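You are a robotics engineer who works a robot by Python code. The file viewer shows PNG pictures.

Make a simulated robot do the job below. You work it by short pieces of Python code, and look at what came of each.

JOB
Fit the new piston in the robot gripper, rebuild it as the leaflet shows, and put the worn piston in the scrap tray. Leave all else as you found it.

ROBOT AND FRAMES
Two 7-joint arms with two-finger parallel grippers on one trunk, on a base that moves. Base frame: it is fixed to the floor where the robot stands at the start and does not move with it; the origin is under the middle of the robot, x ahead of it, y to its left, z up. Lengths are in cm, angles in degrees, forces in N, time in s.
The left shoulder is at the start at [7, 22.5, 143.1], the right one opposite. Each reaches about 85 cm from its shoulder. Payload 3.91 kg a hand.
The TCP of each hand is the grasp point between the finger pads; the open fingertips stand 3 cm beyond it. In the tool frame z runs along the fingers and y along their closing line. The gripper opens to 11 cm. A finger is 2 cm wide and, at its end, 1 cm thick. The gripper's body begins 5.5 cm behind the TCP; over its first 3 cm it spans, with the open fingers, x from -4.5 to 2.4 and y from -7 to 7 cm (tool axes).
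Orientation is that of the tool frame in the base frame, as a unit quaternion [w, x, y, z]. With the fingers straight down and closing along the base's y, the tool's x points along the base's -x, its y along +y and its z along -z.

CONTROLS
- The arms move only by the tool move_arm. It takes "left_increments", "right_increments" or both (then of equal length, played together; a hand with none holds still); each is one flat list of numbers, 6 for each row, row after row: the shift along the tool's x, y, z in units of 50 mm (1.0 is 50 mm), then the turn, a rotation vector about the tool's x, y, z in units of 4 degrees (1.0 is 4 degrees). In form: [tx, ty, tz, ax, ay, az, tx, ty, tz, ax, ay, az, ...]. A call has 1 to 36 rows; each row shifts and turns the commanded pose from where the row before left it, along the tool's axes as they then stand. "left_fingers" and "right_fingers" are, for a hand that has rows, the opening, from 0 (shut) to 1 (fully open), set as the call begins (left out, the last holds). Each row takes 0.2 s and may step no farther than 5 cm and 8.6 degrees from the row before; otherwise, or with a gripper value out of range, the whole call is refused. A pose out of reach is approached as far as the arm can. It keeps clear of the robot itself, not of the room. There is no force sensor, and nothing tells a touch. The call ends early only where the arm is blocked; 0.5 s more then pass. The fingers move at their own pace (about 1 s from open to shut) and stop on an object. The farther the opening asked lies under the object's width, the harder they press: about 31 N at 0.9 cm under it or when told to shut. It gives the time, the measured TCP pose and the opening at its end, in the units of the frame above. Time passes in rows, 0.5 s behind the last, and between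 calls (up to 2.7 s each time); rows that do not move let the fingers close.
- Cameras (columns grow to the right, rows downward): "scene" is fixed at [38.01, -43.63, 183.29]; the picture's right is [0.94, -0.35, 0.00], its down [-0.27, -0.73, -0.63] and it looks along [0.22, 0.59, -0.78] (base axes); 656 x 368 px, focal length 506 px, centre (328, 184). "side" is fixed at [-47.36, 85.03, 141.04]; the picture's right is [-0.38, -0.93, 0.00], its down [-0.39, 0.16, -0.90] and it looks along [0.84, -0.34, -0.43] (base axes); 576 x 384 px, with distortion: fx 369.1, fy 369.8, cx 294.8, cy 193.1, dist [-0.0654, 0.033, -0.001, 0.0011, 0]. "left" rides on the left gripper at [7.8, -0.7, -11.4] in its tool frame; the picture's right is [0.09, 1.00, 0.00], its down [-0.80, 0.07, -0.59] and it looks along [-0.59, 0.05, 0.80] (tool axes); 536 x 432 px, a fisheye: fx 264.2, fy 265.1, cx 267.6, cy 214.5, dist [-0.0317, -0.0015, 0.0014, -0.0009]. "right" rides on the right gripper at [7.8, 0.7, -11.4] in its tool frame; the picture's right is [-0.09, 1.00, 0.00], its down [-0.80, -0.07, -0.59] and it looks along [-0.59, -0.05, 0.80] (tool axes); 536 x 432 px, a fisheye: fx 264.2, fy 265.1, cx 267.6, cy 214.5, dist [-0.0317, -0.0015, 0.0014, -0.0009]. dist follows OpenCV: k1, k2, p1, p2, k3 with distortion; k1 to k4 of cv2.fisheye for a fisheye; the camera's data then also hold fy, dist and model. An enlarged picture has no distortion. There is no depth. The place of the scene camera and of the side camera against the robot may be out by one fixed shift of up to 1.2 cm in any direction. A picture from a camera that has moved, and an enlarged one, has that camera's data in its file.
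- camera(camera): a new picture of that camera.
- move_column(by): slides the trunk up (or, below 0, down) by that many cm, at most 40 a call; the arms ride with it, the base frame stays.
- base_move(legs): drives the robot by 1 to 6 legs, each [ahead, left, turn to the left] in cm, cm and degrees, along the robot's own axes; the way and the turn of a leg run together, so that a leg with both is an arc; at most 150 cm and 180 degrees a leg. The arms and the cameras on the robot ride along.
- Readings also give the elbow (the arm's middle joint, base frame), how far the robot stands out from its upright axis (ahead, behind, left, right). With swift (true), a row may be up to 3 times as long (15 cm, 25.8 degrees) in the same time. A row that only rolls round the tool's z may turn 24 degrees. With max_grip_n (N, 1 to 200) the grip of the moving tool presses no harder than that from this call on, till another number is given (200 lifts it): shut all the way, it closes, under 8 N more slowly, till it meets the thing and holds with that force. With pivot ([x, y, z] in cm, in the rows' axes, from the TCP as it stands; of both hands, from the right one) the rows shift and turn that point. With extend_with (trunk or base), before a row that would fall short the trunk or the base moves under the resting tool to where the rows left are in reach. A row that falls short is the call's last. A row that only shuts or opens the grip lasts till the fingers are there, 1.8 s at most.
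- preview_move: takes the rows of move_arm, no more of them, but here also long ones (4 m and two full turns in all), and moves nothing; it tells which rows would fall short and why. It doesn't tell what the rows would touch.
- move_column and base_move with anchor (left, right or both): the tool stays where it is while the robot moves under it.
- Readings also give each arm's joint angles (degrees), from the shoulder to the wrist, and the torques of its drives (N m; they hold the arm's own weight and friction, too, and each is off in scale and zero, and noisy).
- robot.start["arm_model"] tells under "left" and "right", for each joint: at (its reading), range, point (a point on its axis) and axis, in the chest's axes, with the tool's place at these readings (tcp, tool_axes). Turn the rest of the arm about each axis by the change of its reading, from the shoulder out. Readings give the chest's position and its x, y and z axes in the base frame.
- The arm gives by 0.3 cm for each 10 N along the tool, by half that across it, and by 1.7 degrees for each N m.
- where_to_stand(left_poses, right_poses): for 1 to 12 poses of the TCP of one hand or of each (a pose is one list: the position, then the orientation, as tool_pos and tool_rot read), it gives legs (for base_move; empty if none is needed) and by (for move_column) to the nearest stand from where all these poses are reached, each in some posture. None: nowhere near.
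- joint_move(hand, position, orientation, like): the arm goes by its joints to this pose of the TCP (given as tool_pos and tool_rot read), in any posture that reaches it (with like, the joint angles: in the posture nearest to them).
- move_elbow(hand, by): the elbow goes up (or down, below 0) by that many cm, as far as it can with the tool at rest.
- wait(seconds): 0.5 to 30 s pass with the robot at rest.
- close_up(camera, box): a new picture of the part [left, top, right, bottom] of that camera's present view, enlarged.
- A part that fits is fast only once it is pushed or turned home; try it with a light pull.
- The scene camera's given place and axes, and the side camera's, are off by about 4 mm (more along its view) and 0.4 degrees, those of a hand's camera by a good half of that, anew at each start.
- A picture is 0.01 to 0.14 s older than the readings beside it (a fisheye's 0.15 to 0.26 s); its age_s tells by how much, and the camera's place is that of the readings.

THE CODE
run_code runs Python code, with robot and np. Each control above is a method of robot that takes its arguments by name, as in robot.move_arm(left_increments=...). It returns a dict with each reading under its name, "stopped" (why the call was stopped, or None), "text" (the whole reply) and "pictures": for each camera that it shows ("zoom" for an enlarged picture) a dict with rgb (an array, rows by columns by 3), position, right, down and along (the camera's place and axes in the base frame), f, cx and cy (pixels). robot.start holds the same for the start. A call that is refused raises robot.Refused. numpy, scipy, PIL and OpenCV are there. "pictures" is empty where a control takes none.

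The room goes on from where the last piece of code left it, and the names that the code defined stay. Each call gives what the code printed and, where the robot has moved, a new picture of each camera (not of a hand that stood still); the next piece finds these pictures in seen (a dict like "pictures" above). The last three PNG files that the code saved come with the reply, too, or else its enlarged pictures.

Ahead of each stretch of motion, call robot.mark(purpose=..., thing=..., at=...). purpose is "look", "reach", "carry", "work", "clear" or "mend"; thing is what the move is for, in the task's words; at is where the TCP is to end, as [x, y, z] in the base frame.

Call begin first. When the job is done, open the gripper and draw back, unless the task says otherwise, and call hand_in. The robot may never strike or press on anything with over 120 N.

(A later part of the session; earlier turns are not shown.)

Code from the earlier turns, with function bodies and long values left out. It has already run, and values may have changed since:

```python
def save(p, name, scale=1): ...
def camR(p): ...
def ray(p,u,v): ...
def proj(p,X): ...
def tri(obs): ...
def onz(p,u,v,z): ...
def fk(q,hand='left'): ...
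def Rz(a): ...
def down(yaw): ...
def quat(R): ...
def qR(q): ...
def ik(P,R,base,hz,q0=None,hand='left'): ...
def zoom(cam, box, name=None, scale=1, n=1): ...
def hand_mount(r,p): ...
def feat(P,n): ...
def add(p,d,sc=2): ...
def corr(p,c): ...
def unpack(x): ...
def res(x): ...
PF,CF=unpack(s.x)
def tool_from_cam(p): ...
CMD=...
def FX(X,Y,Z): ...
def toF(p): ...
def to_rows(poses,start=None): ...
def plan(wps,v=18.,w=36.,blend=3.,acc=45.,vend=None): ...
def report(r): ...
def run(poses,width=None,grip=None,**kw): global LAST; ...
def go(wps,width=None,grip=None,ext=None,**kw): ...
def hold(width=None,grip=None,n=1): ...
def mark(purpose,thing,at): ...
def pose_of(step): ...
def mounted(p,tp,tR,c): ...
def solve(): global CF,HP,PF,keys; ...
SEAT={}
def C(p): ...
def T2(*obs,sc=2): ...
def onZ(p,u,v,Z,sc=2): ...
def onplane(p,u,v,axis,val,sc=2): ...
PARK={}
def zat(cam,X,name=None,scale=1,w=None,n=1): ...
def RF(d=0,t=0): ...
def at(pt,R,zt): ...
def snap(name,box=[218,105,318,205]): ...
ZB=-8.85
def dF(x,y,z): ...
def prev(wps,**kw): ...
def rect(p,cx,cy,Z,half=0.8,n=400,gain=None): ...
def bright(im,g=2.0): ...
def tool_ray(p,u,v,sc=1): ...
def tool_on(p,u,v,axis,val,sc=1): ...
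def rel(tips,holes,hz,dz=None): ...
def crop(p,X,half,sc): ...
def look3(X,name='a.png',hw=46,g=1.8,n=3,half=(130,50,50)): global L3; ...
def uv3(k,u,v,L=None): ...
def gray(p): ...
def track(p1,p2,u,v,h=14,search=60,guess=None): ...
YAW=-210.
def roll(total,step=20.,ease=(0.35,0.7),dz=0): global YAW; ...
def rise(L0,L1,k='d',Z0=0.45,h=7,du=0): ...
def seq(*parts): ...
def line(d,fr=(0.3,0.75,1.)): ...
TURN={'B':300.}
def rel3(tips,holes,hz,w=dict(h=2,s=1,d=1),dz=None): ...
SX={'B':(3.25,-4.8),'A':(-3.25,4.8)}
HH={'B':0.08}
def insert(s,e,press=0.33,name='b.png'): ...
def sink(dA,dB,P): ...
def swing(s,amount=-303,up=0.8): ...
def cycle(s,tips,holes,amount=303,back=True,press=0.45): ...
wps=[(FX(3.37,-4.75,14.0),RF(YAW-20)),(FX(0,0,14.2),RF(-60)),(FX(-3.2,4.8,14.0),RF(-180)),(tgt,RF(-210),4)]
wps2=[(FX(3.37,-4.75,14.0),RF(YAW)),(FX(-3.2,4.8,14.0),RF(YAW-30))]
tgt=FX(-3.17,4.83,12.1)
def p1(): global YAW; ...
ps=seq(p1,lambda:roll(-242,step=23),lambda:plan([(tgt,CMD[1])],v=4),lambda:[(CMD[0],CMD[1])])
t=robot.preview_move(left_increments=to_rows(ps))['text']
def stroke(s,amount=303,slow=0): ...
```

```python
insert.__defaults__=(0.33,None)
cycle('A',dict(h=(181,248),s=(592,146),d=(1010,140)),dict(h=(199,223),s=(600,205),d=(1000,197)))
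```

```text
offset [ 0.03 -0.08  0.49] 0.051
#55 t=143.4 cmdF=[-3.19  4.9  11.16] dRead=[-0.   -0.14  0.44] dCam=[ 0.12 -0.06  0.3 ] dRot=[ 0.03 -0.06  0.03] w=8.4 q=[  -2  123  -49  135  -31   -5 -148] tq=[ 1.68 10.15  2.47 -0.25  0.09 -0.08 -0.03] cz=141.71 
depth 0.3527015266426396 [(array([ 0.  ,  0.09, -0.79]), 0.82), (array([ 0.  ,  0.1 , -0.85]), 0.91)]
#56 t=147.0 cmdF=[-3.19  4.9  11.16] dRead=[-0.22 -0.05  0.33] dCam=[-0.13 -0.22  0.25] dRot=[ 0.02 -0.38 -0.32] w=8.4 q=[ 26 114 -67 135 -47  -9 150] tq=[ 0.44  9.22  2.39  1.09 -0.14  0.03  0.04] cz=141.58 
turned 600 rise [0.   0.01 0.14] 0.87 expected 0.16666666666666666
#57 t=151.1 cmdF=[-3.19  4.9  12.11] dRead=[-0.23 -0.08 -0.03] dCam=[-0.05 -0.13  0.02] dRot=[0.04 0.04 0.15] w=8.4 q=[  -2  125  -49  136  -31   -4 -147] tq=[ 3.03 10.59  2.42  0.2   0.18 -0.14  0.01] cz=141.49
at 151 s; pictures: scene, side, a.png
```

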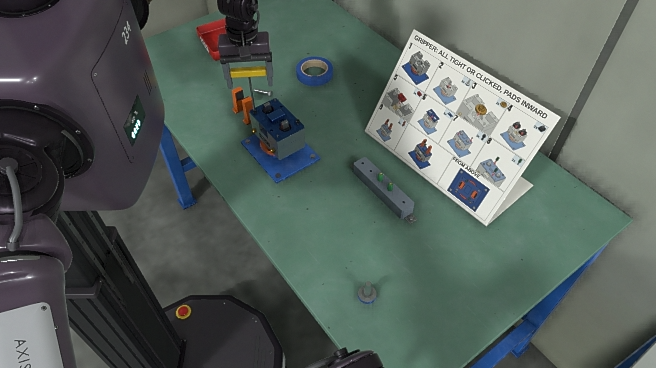

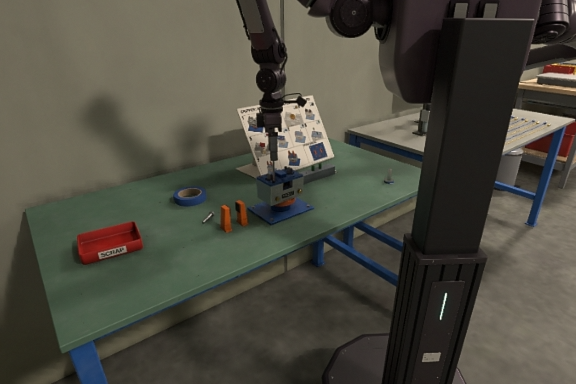

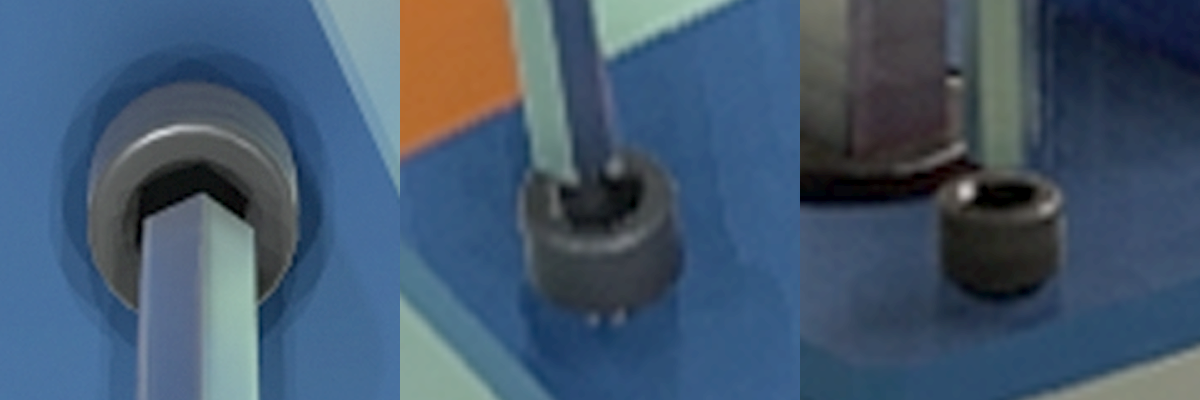

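```python
def stroke(s,amount=303,slow=0):
    mark('work',{'B':'far','A':'near'}[s]+' cover screw',CMD[0])
    L0=dict(L3); h0_=HH.get(s,0)
    run(roll(amount,step=23)); TURN[s]=TURN.get(s,0)+amount-3*np.sign(amount)
    look3(FX(*SX[s],0.5+TURN[s]/3600),name=None,half=(80,30,30))
    d,q=rise(L0,L3,'d',0.42+h0_,h=9); d2,q2=rise(L0,L3,'s',0.3+h0_,h=10); print('turned',TURN[s],'step',d,q,d2,q2)
    HH[s]=TURN[s]/3600
    return (d[2]+d2[2])/2*np.sign(amount)>0.045
HH['A']=1/6
cycle('A',dict(h=(194,256),s=(576,165),d=(1003,160)),dict(h=(193,225),s=(600,204),d=(1000,195)))
```

```text
offset [-0.02  0.03  0.33] 0.072
#58 t=152.2 cmdF=[-3.17  4.87 11.33] dRead=[-0.09 -0.1   0.12] dCam=[-0.01 -0.15  0.13] dRot=[ 0.06  0.07 -0.13] w=8.4 q=[  -3  123  -49  135  -31   -5 -148] tq=[ 2.46 10.65  2.99  0.22  0.07 -0.12 -0.03] cz=141.49 
depth 0.31389445302842356 [(array([-0.  ,  0.06, -0.64]), 0.83), (array([-0.  ,  0.06, -0.64]), 0.85)]
#59 t=155.7 cmdF=[-3.17  4.87 11.33] dRead=[-0.19 -0.18  0.31] dCam=[-0.14 -0.2   0.31] dRot=[-0.05 -0.25  0.17] w=8.4 q=[ 26 114 -66 135 -47  -8 150] tq=[ 1.17 10.46  3.03  0.94  0.22  0.06  0.03] cz=141.52 
turned 900 step [-0.   -0.    0.06] 0.89 [ 0.01 -0.    0.07] 0.85
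#60 t=160.0 cmdF=[-3.17  4.87 12.28] dRead=[-0.11 -0.04  0.12] dCam=[-0.22 -0.11 -0.05] dRot=[0.12 0.16 0.1 ] w=8.4 q=[  -2  125  -49  136  -31   -4 -147] tq=[ 3.46 11.58  2.87  0.43 -0.03  0.    0.03] cz=141.67
at 160 s; pictures: scene, side, a.png
```

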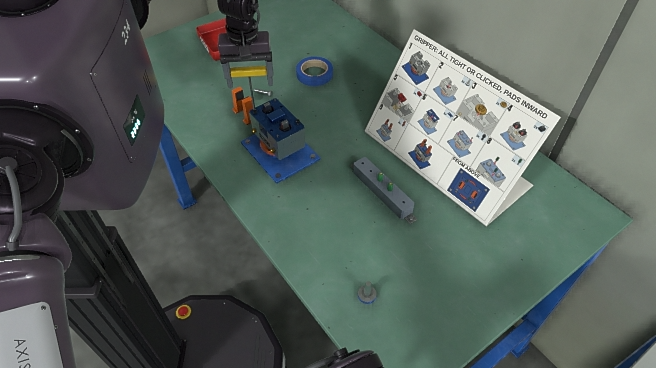

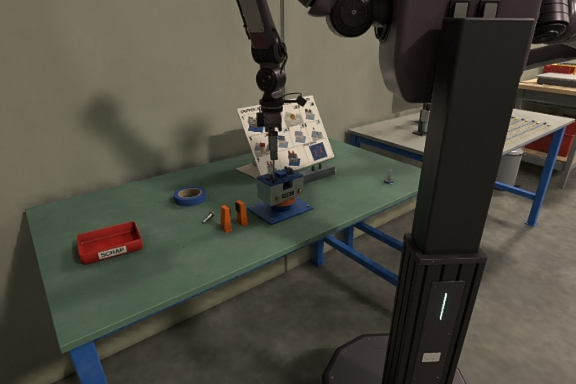

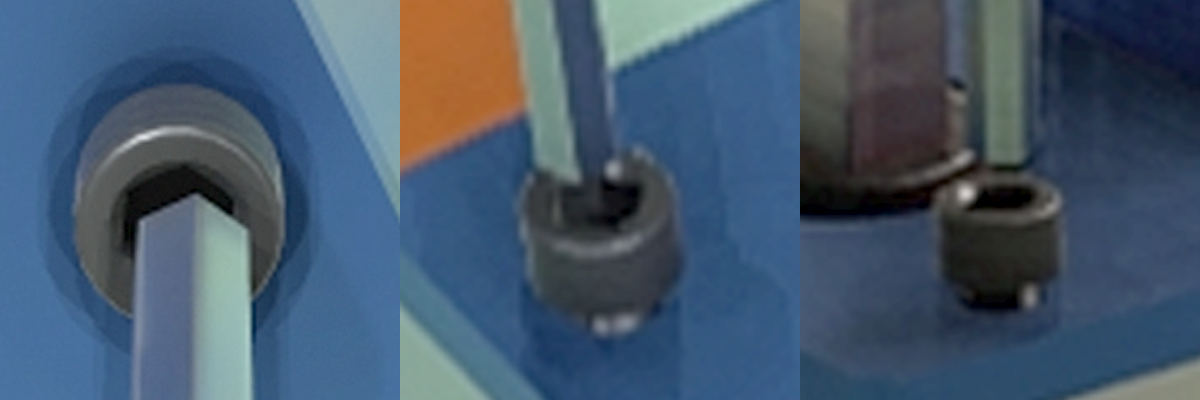

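```python
cycle('A',dict(h=(190,258),s=(578,164),d=(1007,156)),dict(h=(178,227),s=(600,205),d=(1000,197)))
```

```text
offset [-0.06  0.03  0.39] 0.037
#61 t=161.1 cmdF=[-3.11  4.85 11.44] dRead=[-0.02 -0.03  0.04] dCam=[ 0.1  -0.09  0.13] dRot=[0.05 0.25 0.2 ] w=8.4 q=[  -3  123  -48  135  -31   -5 -147] tq=[ 3.31 11.85  3.04  0.7   0.23 -0.24 -0.02] cz=141.67 
depth 0.3049182633097996 [(array([-0.  ,  0.07, -0.66]), 0.83), (array([ 0.  ,  0.1 , -0.69]), 0.88)]
#62 t=164.7 cmdF=[-3.11  4.85 11.44] dRead=[-0.27 -0.09  0.25] dCam=[-0.07 -0.1   0.24] dRot=[-0.11 -0.19  0.24] w=8.4 q=[ 26 115 -66 135 -47  -8 150] tq=[ 1.21  9.55  3.55  0.25 -0.01 -0.06  0.07] cz=141.65 
turned 1200 step [ 0.   -0.01  0.07] 0.85 [ 0.   -0.    0.08] 0.82
#63 t=169.1 cmdF=[-3.11  4.85 12.39] dRead=[-0.07 -0.1   0.18] dCam=[ 0.02 -0.09  0.04] dRot=[ 0.03 -0.    0.24] w=8.4 q=[  -2  126  -49  137  -31   -4 -147] tq=[ 2.62 10.93  3.04  0.22 -0.05 -0.06  0.02] cz=141.54
at 169 s; pictures: scene, side, a.png
```

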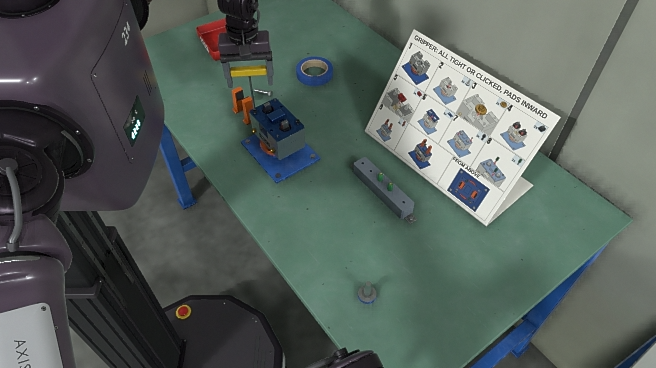

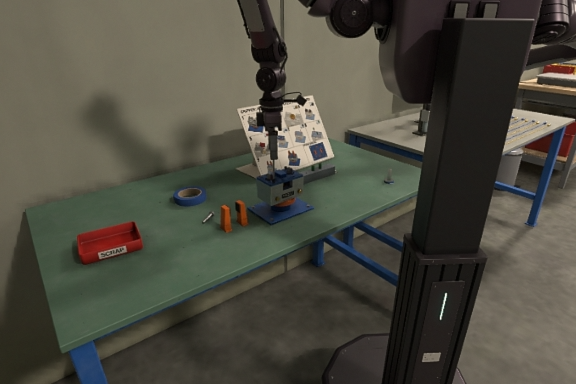

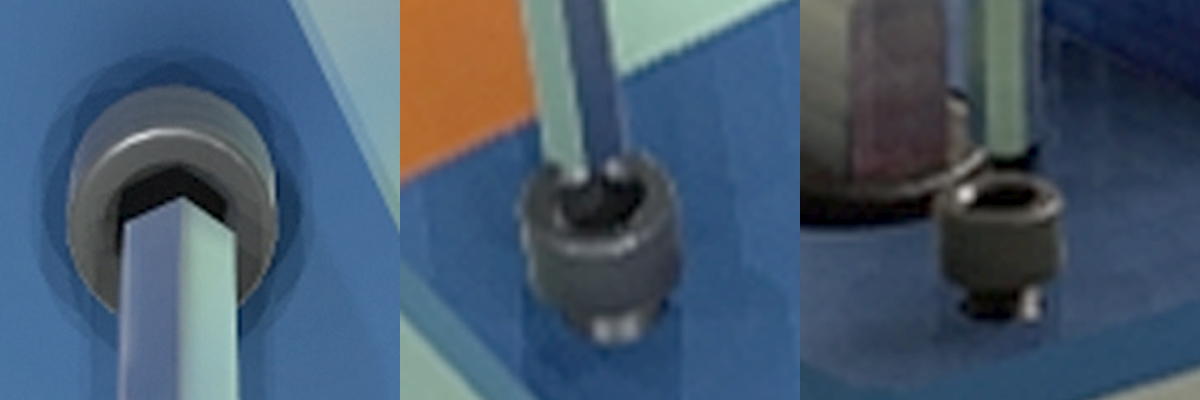

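```python
cycle('A',dict(h=(176,260),s=(587,146),d=(1009,147)),dict(h=(171,229),s=(600,205),d=(1000,197)))
```

```text
offset [-0.04 -0.01  0.47] 0.042
#64 t=170.3 cmdF=[-3.07  4.86 11.47] dRead=[-0.18 -0.06  0.23] dCam=[-0.12 -0.09  0.25] dRot=[ 0.03  0.02 -0.13] w=8.4 q=[  -3  124  -49  136  -30   -5 -148] tq=[ 3.42 11.41  2.91  0.61  0.43 -0.27 -0.11] cz=141.55 
depth 0.3011924984411374 [(array([-0.  ,  0.06, -0.77]), 0.82), (array([ 0.  ,  0.07, -0.78]), 0.89)]
#65 t=173.8 cmdF=[-3.07  4.86 11.47] dRead=[-0.12 -0.03  0.28] dCam=[-0.07 -0.08  0.35] dRot=[0.   0.01 0.15] w=8.4 q=[ 26 115 -66 135 -47  -8 150] tq=[ 1.39  9.68  4.23  1.    0.65 -0.17 -0.02] cz=141.5 
turned 1500 step [-0.    0.    0.07] 0.91 [ 0.01 -0.    0.07] 0.88
#66 t=177.9 cmdF=[-3.07  4.86 12.42] dRead=[-0.18 -0.07  0.14] dCam=[-0.02 -0.07  0.12] dRot=[ 0.18 -0.1  -0.15] w=8.4 q=[  -3  126  -48  137  -30   -3 -146] tq=[ 3.32 11.48  2.37  0.79  0.17  0.07 -0.03] cz=141.53
at 178 s; pictures: scene, side, a.png
```

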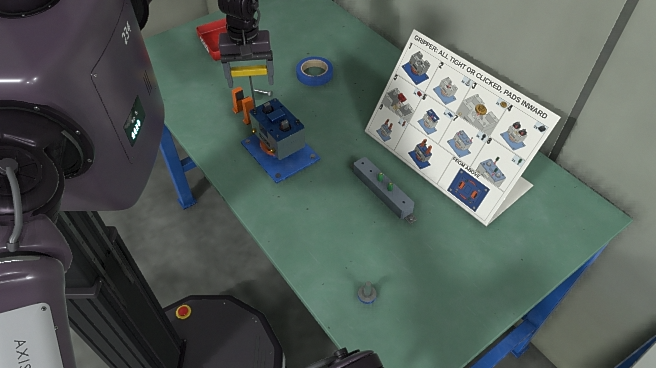

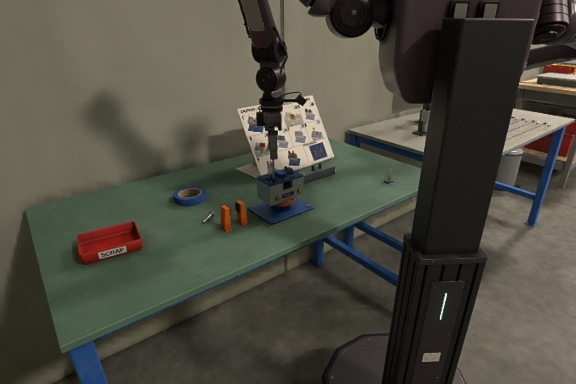

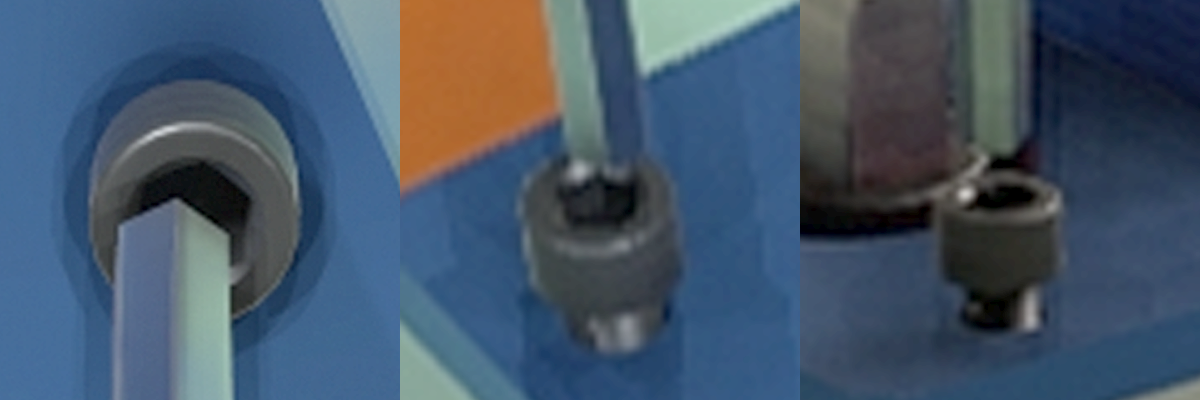

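```python
cycle('A',dict(h=(171,263),s=(607,141),d=(997,144)),dict(h=(194,223),s=(600,205),d=(1000,197)),amount=318,back=False)
```

```text
offset [ 0.11 -0.02  0.44] 0.031
#67 t=178.8 cmdF=[-3.18  4.87 11.52] dRead=[-0.13  0.01  0.19] dCam=[-0.03 -0.08  0.29] dRot=[ 0.14 -0.02  0.11] w=8.4 q=[  -4  125  -48  136  -30   -5 -147] tq=[ 2.39 10.35  2.15  0.11  0.05 -0.12  0.05] cz=141.54 
depth 0.3085267419736535 [(array([ 0.  , -0.02, -0.76]), 0.85), (array([-0.  , -0.  , -0.75]), 0.88)]
#68 t=182.4 cmdF=[-3.18  4.87 11.52] dRead=[-0.16 -0.15  0.29] dCam=[-0.03 -0.19  0.36] dRot=[ 0.12 -0.21 -0.11] w=8.4 q=[ 26 115 -66 135 -48  -8 165] tq=[1.43 9.97 3.2  0.91 0.13 0.08 0.05] cz=141.6 
turned 1815 step [-0.    0.01  0.08] 0.83 [ 0.02 -0.    0.1 ] 0.79
at 182 s; pictures: scene, left, side, a.png
```

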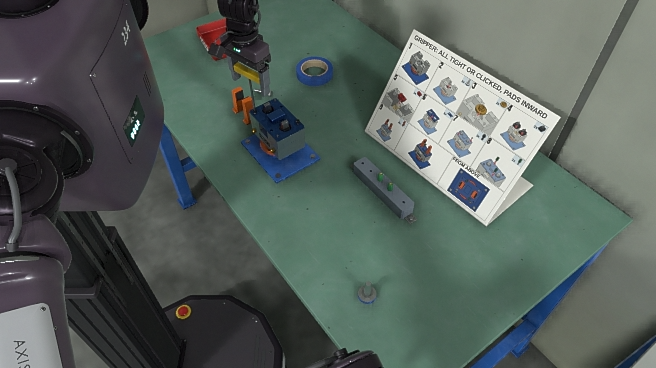

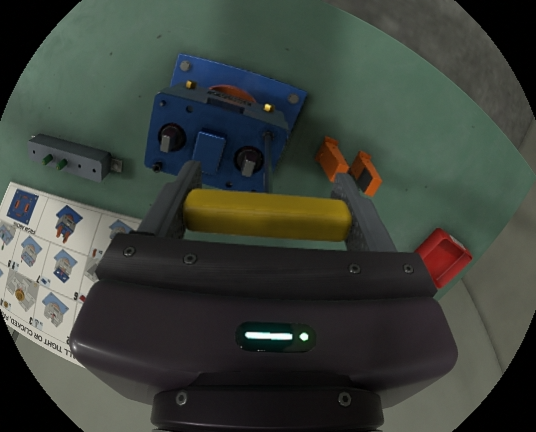

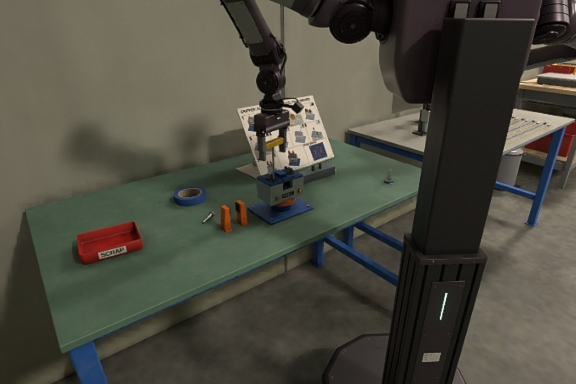

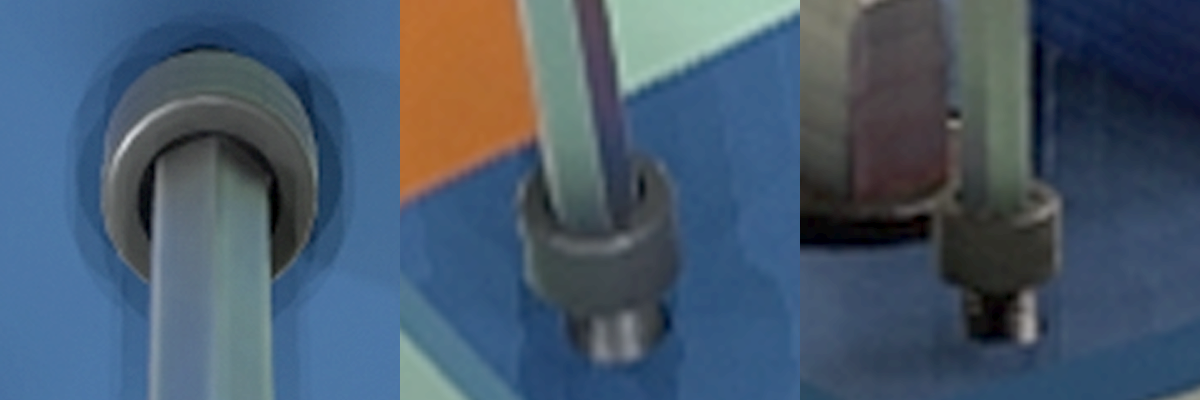

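```python
print(YAW)
tgt=FX(13.02,-34.58,2.9)
wps=[(CMD[0]+[0,0,0.9],RF(YAW),2.5),(FX(-3.1,4.8,14.6),RF(YAW-5),8),(FX(6,-10,14.6),RF(50)),(FX(13.0,-34.5,8.5),RF(0)),(tgt,RF(0),6)]
assert prev(wps,blend=[0,.6,5,2],w=41)
mark('carry','hex key',tgt)
go(wps,blend=[0,.6,5,2],w=41); YAW=0.
im=look3(FX(12.96,-34.64,ZB),half=(80,30,30))
```

```text
106.0
every row is in reach
#69 t=188.6 cmdF=[ 13.02 -34.58   2.9 ] dRead=[-0.24 -0.17  0.26] dCam=[-0.03 -0.06  0.27] dRot=[ 0.06 -0.33  0.03] w=8.4 q=[  79   22 -108   56  -66    3   73] tq=[18.75  1.16  5.38 -0.17 -0.03  0.01  0.  ] cz=141.34
at 189 s; pictures: scene, left, side, a.png
```

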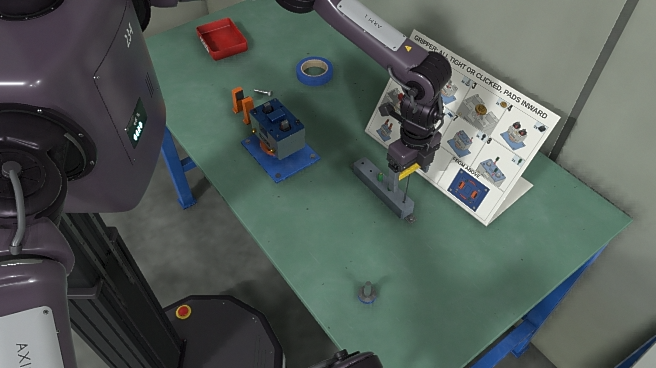

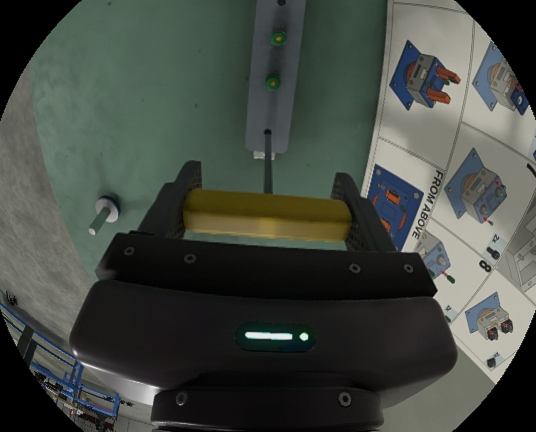

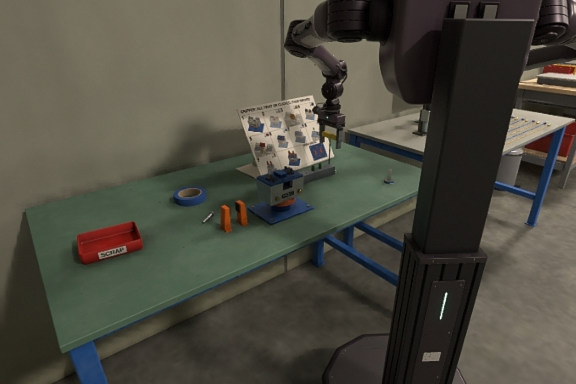

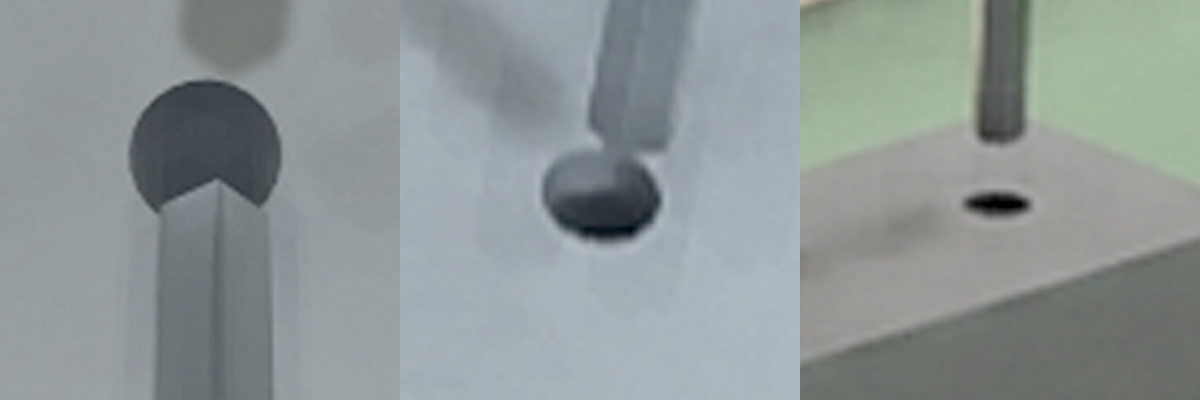

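```python
e,res_=rel3(dict(h=(211,242),s=(630,123),d=(1000,137)),dict(h=(205,154),s=(602,195),d=(997,204)),ZB); print(e,np.abs(res_).max())
assert np.abs(e[:2]).max()<0.25
tgt=CMD[0]+dF(-e[0],-e[1],0); tgt[2]=PARK['key'][0][2]
mark('carry','hex key',tgt)
go([(CMD[0]+dF(-e[0],-e[1],-0.4),RF()),(CMD[0]+dF(-e[0],-e[1],-1.3),RF(),2),(tgt,RF(),4)],v=2,blend=[.1,0])
PARK['key2']=(CMD[0].copy(),CMD[1].copy())
a=zoom('left',[148,80,388,280],n=1); save(np.hstack([PARK['key_h']['rgb'],a['rgb']]),'a.png')
```

```text
[ 0.05 -0.12  0.75] 0.051
#70 t=190.5 cmdF=[ 12.97 -34.46  -1.3 ] dRead=[-0.12 -0.02  0.15] dCam=[-0.05 -0.23  0.22] dRot=[ 0.08 -0.33 -0.04] w=8.4 q=[  74   17 -111   48  -61    5   71] tq=[18.52  0.69  4.45 -0.9  -0.07 -0.05  0.02] cz=141.73
at 190 s; pictures: scene, left, side, a.png
```

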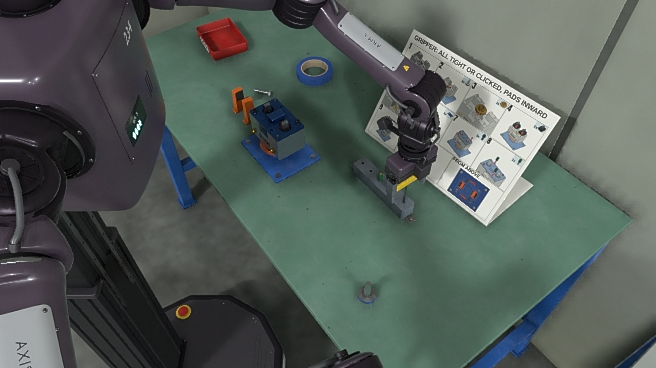

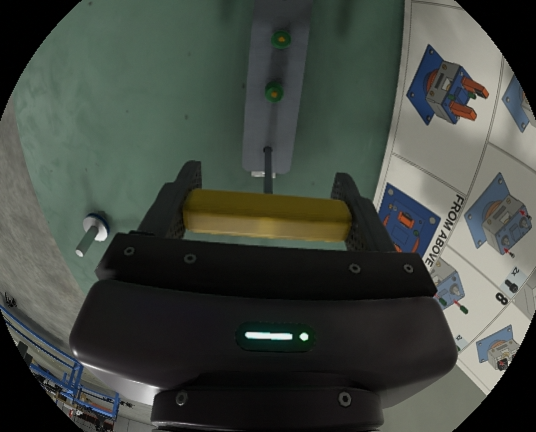

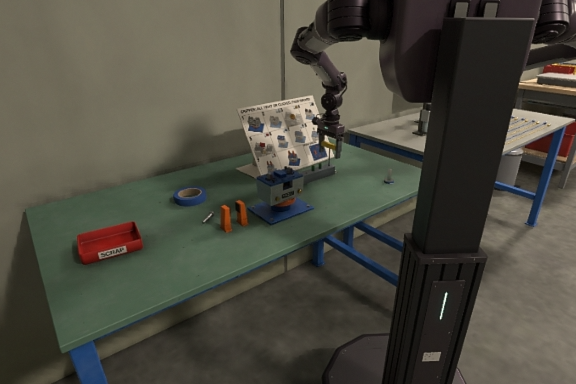

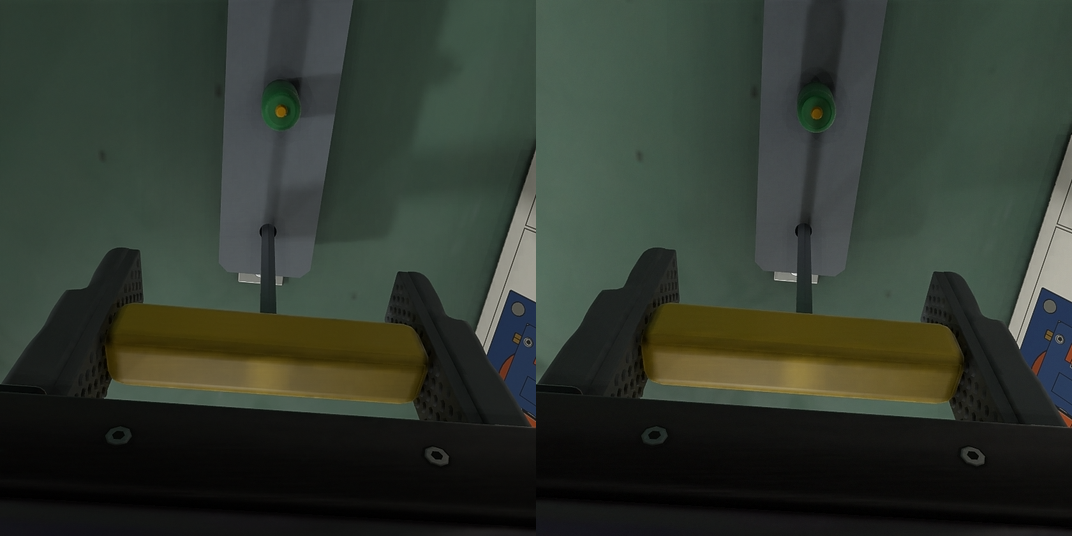

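```python
mark('clear','hex key',CMD[0]+[0,0,6])
hold(width=10.4)
go([(CMD[0]+[0,0,6.3],RF())],v=14)
tgt=FX(3.3,-4.72,3.3)
wps=[(FX(11,-28,7.0),RF()),(tgt+[0,0,3.5],RF()),(tgt+[0,0,1.2],RF(),8),(tgt,RF(),3)]
assert prev(wps,blend=[3,1.2,0])
mark('reach','far cover screw',tgt)
go(wps,blend=[3,1.2,0],width=2.0)
im=look3(FX(3.25,-4.8,1.0),half=(200,50,50),hw=60)
```

```text
#71 t=191.3 cmdF=[ 12.97 -34.46  -1.3 ] dRead=[-0.12 -0.12  0.08] dCam=[-0.04 -0.08  0.13] dRot=[-0.1  -0.02 -0.09] w=10.39 q=[  74   18 -110   48  -61    5   70] tq=[18.71  1.43  4.78 -0.27 -0.04 -0.13  0.09] cz=141.72 
#72 t=193.2 cmdF=[ 12.97 -34.46   5.  ] dRead=[-0.13 -0.03  0.15] dCam=[ 0.08 -0.2   0.2 ] dRot=[-0.2  -0.05  0.02] w=10.39 q=[  81   23 -107   59  -68    3   74] tq=[18.24  0.22  5.57 -0.26  0.07 -0.19  0.03] cz=141.21 
every row is in reach
#73 t=197.1 cmdF=[ 3.3  -4.72  3.3 ] dRead=[-0.02 -0.03  0.06] dCam=[ 0.08 -0.02  0.17] dRot=[ 0.2   0.1  -0.18] w=1.97 q=[  76   81 -111  113  -58  -15   65] tq=[ 7.    2.52  5.54  1.61 -0.08  0.01 -0.01] cz=141.27
at 197 s; pictures: scene, left, side, a.png
```

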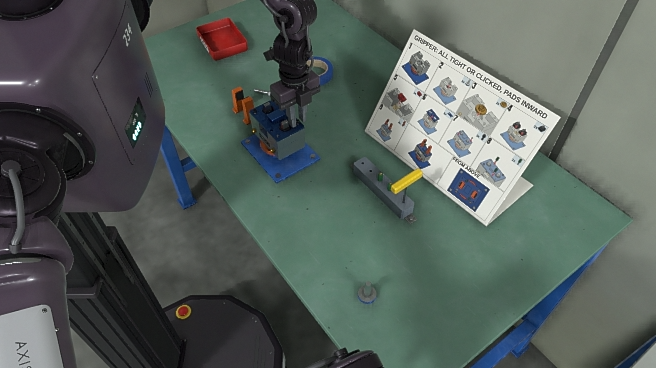

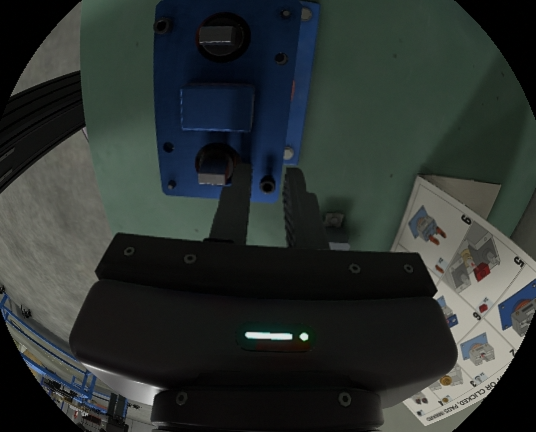

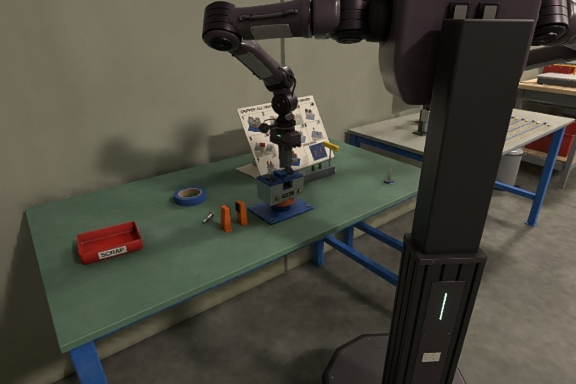

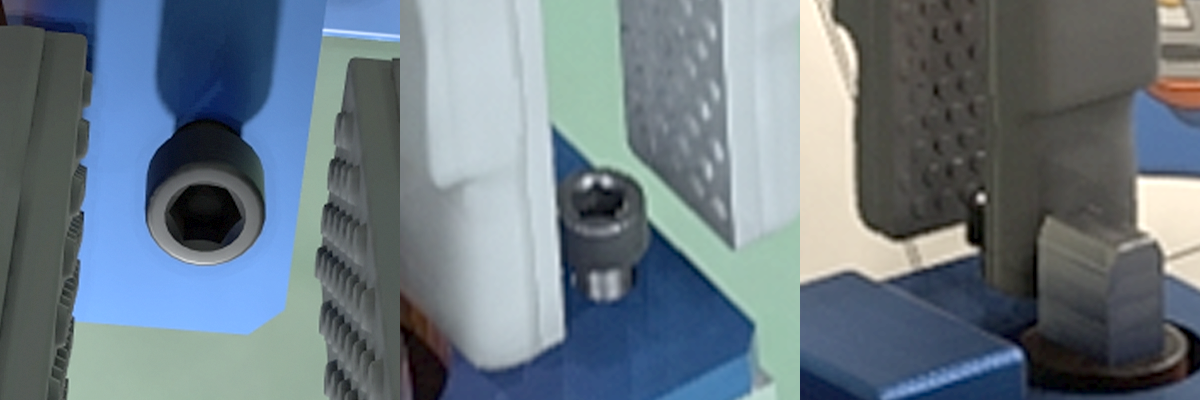

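```python
hold(width=0)
a=snap('screwB')
mark('carry','far cover screw',CMD[0]+[0,0,0.7])
go([(CMD[0]+[0,0,0.7],RF())],v=2)
b=zoom('left',[218,105,318,205],n=1)
save(bright(np.hstack([a['rgb'],b['rgb']]),1.5),'a.png')
im=look3(FX(3.25,-4.8,1.0),name='b.png',half=(200,50,50),hw=60)
```

```text
#74 t=197.9 cmdF=[ 3.3  -4.72  3.3 ] dRead=[-0.   -0.05  0.1 ] dCam=[ 0.1  -0.04  0.21] dRot=[ 0.22  0.14 -0.17] w=0.89 q=[  76   81 -111  113  -58  -15   65] tq=[ 5.96  2.76  5.49  1.67  0.09 -0.18 -0.04] cz=141.27 
#75 t=198.9 cmdF=[ 3.3  -4.72  4.  ] dRead=[-0.07 -0.08  0.1 ] dCam=[-0.06 -0.09  0.24] dRot=[ 0.18  0.06 -0.02] w=0.89 q=[  76   82 -110  114  -60  -15   65] tq=[ 7.21  3.66  5.76  2.32 -0.13 -0.05 -0.1 ] cz=141.27
at 199 s; pictures: scene, left, side, a.png, b.png
```

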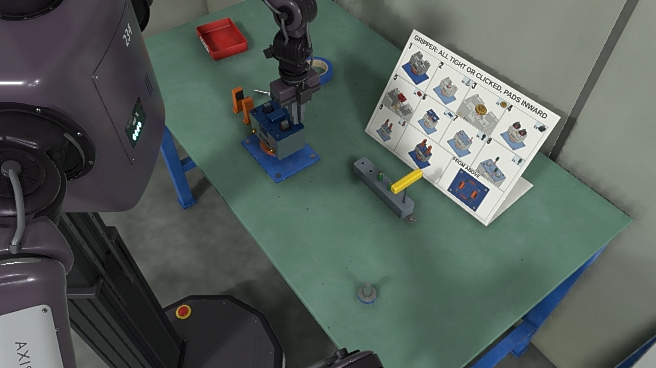

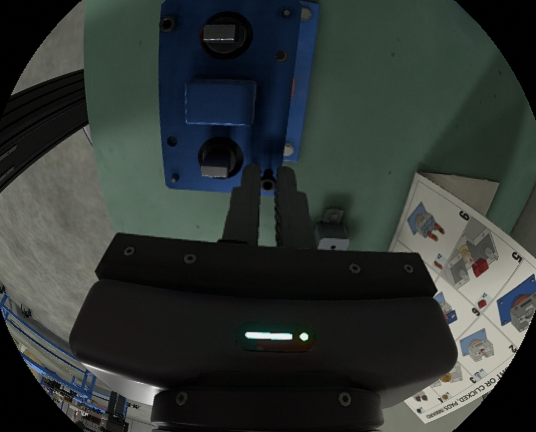

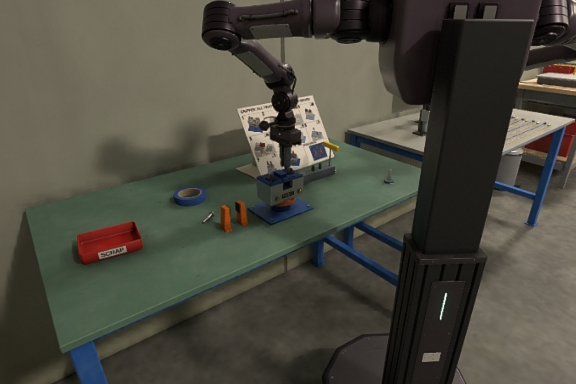

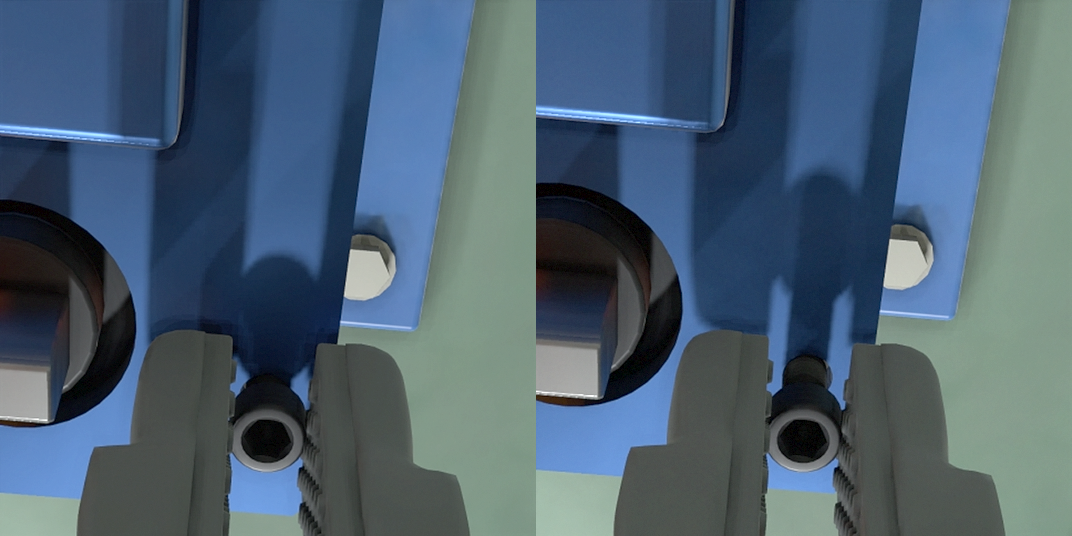

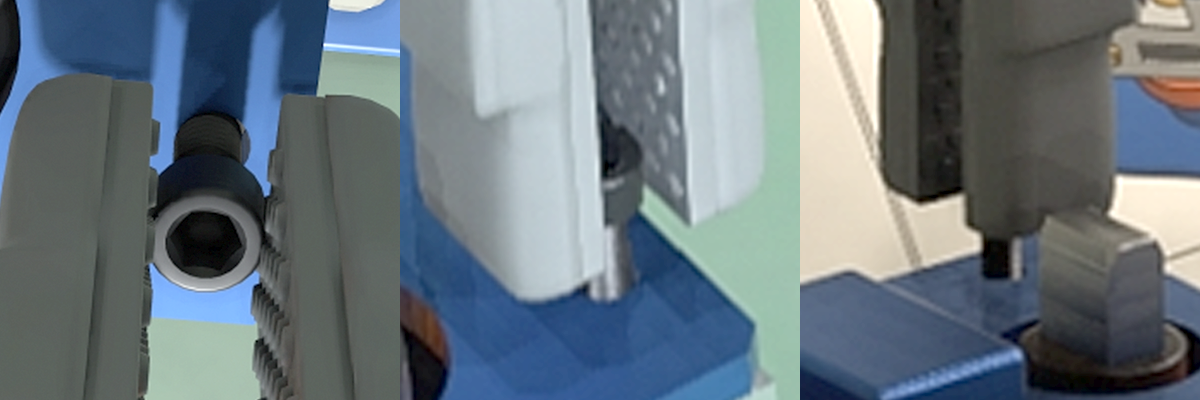

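```python
tgt=FX(13.04,-22.13,-3.55)
wps=[(CMD[0]+[0,0,1.0],RF(),4),(CMD[0]+[0,0,2.6],RF()),(FX(12.5,-20,5.5),RF()),(tgt+[0,0,1.8],RF()),(tgt,RF(),6)]
assert prev(wps,blend=[0,1,4,.8])
mark('carry','far cover screw',tgt)
go(wps,blend=[0,1,4,.8])
im=look3(FX(13,-22.27,ZB+0.5),half=(150,40,40),hw=50)
```

```text
every row is in reach
#76 t=201.8 cmdF=[ 13.04 -22.13  -3.55] dRead=[-0.21 -0.11  0.2 ] dCam=[-0.06 -0.19  0.15] dRot=[ 0.11 -0.07 -0.06] w=0.89 q=[  73   40 -110   70  -56   -3   68] tq=[15.56  3.4   6.35  0.97  0.02 -0.18  0.02] cz=140.95
at 202 s; pictures: scene, left, side, a.png
```

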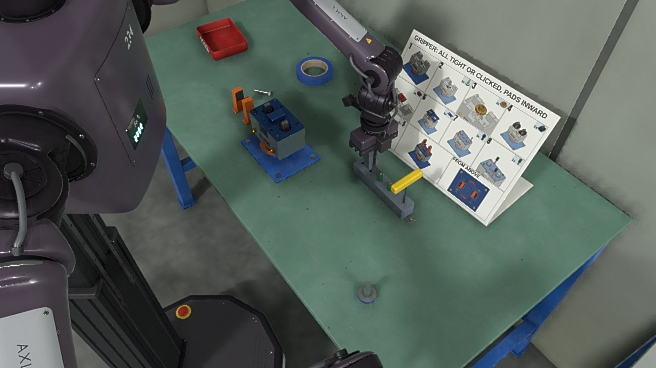

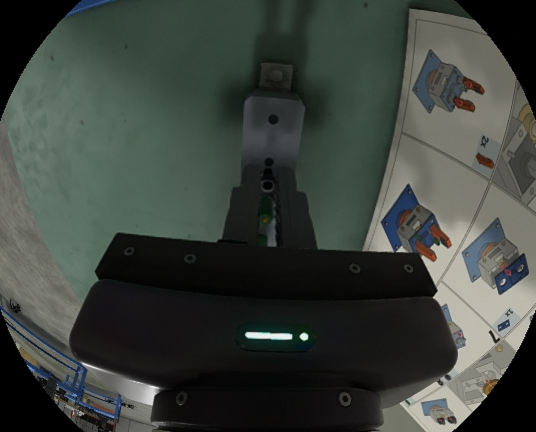

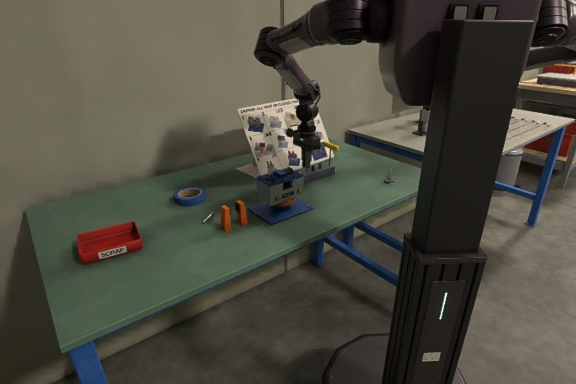

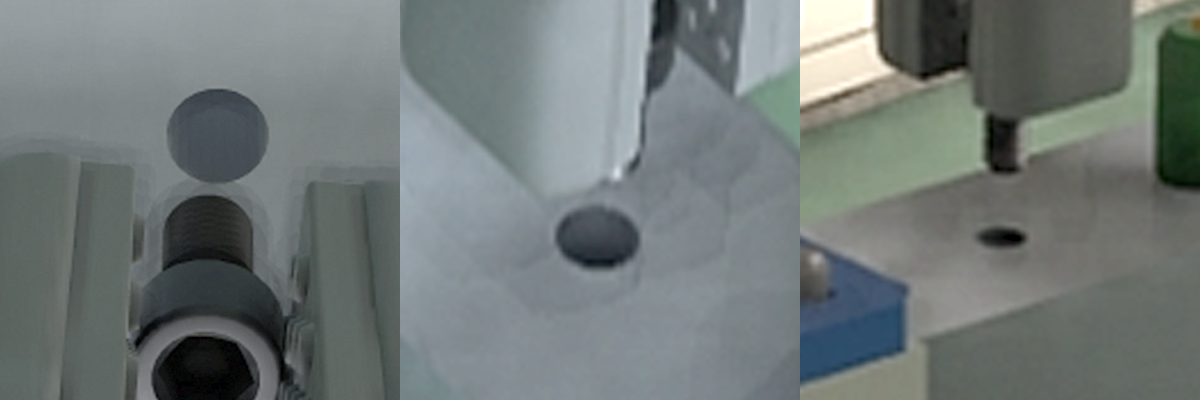

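```python
e,res_=rel3(dict(h=(208,234),d=(1005,167)),dict(h=(217,135),d=(1001,237)),ZB); print(e,np.abs(res_).max())
assert np.abs(e[:2]).max()<0.25
tgt=CMD[0]+dF(-e[0],-e[1],0); tgt[2]=PF['fz']+ZB+3.0
mark('carry','far cover screw',tgt)
go([(CMD[0]+dF(-e[0],-e[1],-0.5),RF()),(tgt,RF())],v=2,blend=.15)
PARK['screwB']=(CMD[0].copy(),CMD[1].copy())
im=look3(FX(13,-22.27,ZB+0.5),half=(200,40,40),hw=60)
```

```text
[-0.02 -0.21  1.01] 0.116
#77 t=203.6 cmdF=[ 13.06 -21.92  -5.85] dRead=[-0.11 -0.95  0.92] dCam=[-0.23 -1.    0.87] dRot=[-0.79 -0.21 -0.25] w=0.89 q=[  71   38 -110   67  -54   -2   67] tq=[ 6.83  7.41 -0.5  -1.49 -2.15 -1.03 -0.02] cz=141.02
at 204 s; pictures: scene, left, side, a.png
```

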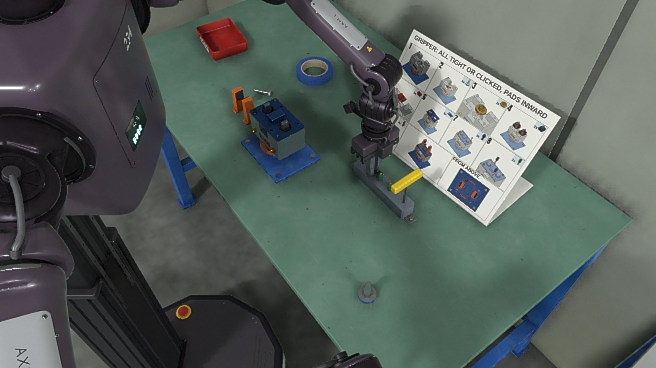

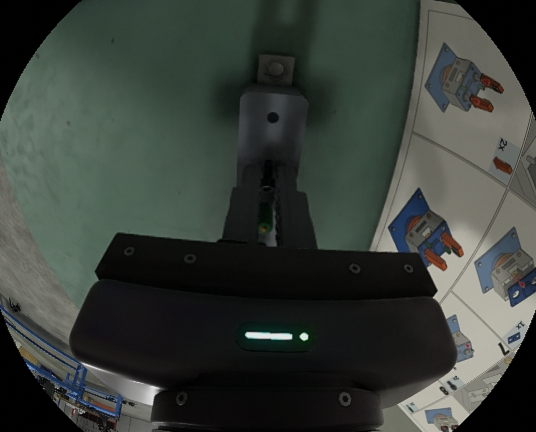

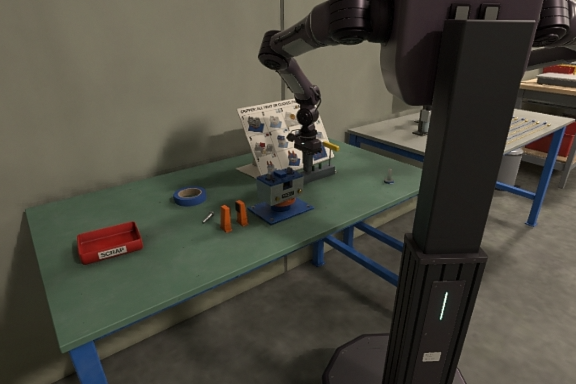

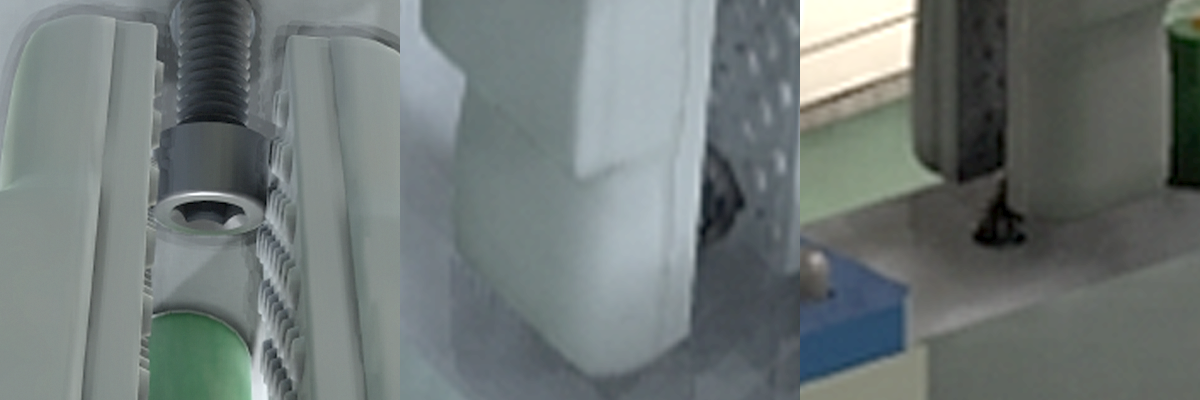

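```python
tgt=CMD[0]+dF(-0.03,-0.8,2.0)
mark('mend','far cover screw',tgt)
run([(CMD[0]+dF(0,-0.35,0.35),RF()),(CMD[0]+dF(-0.02,-0.7,0.75),RF()),(CMD[0]+dF(-0.03,-0.8,1.3),RF()),(tgt,RF())]+[(tgt,RF())]*2)
hm=zoom('left',[238,140,298,200],n=3); save(bright(hm['rgb']),'a.png',1.5)
im=look3(FX(13,-22.5,ZB+1.2),name='b.png',half=(200,40,40),hw=60)
```

```text
#78 t=204.9 cmdF=[ 13.03 -22.72  -3.85] dRead=[-0.15 -0.08  0.19] dCam=[-0.07 -0.13  0.19] dRot=[ 0.2  -0.02 -0.04] w=0.89 q=[  72   39 -109   69  -57   -3   68] tq=[15.95  2.16  5.92  0.3  -0.01 -0.05 -0.02] cz=140.93
at 205 s; pictures: scene, left, side, a.png, b.png
```

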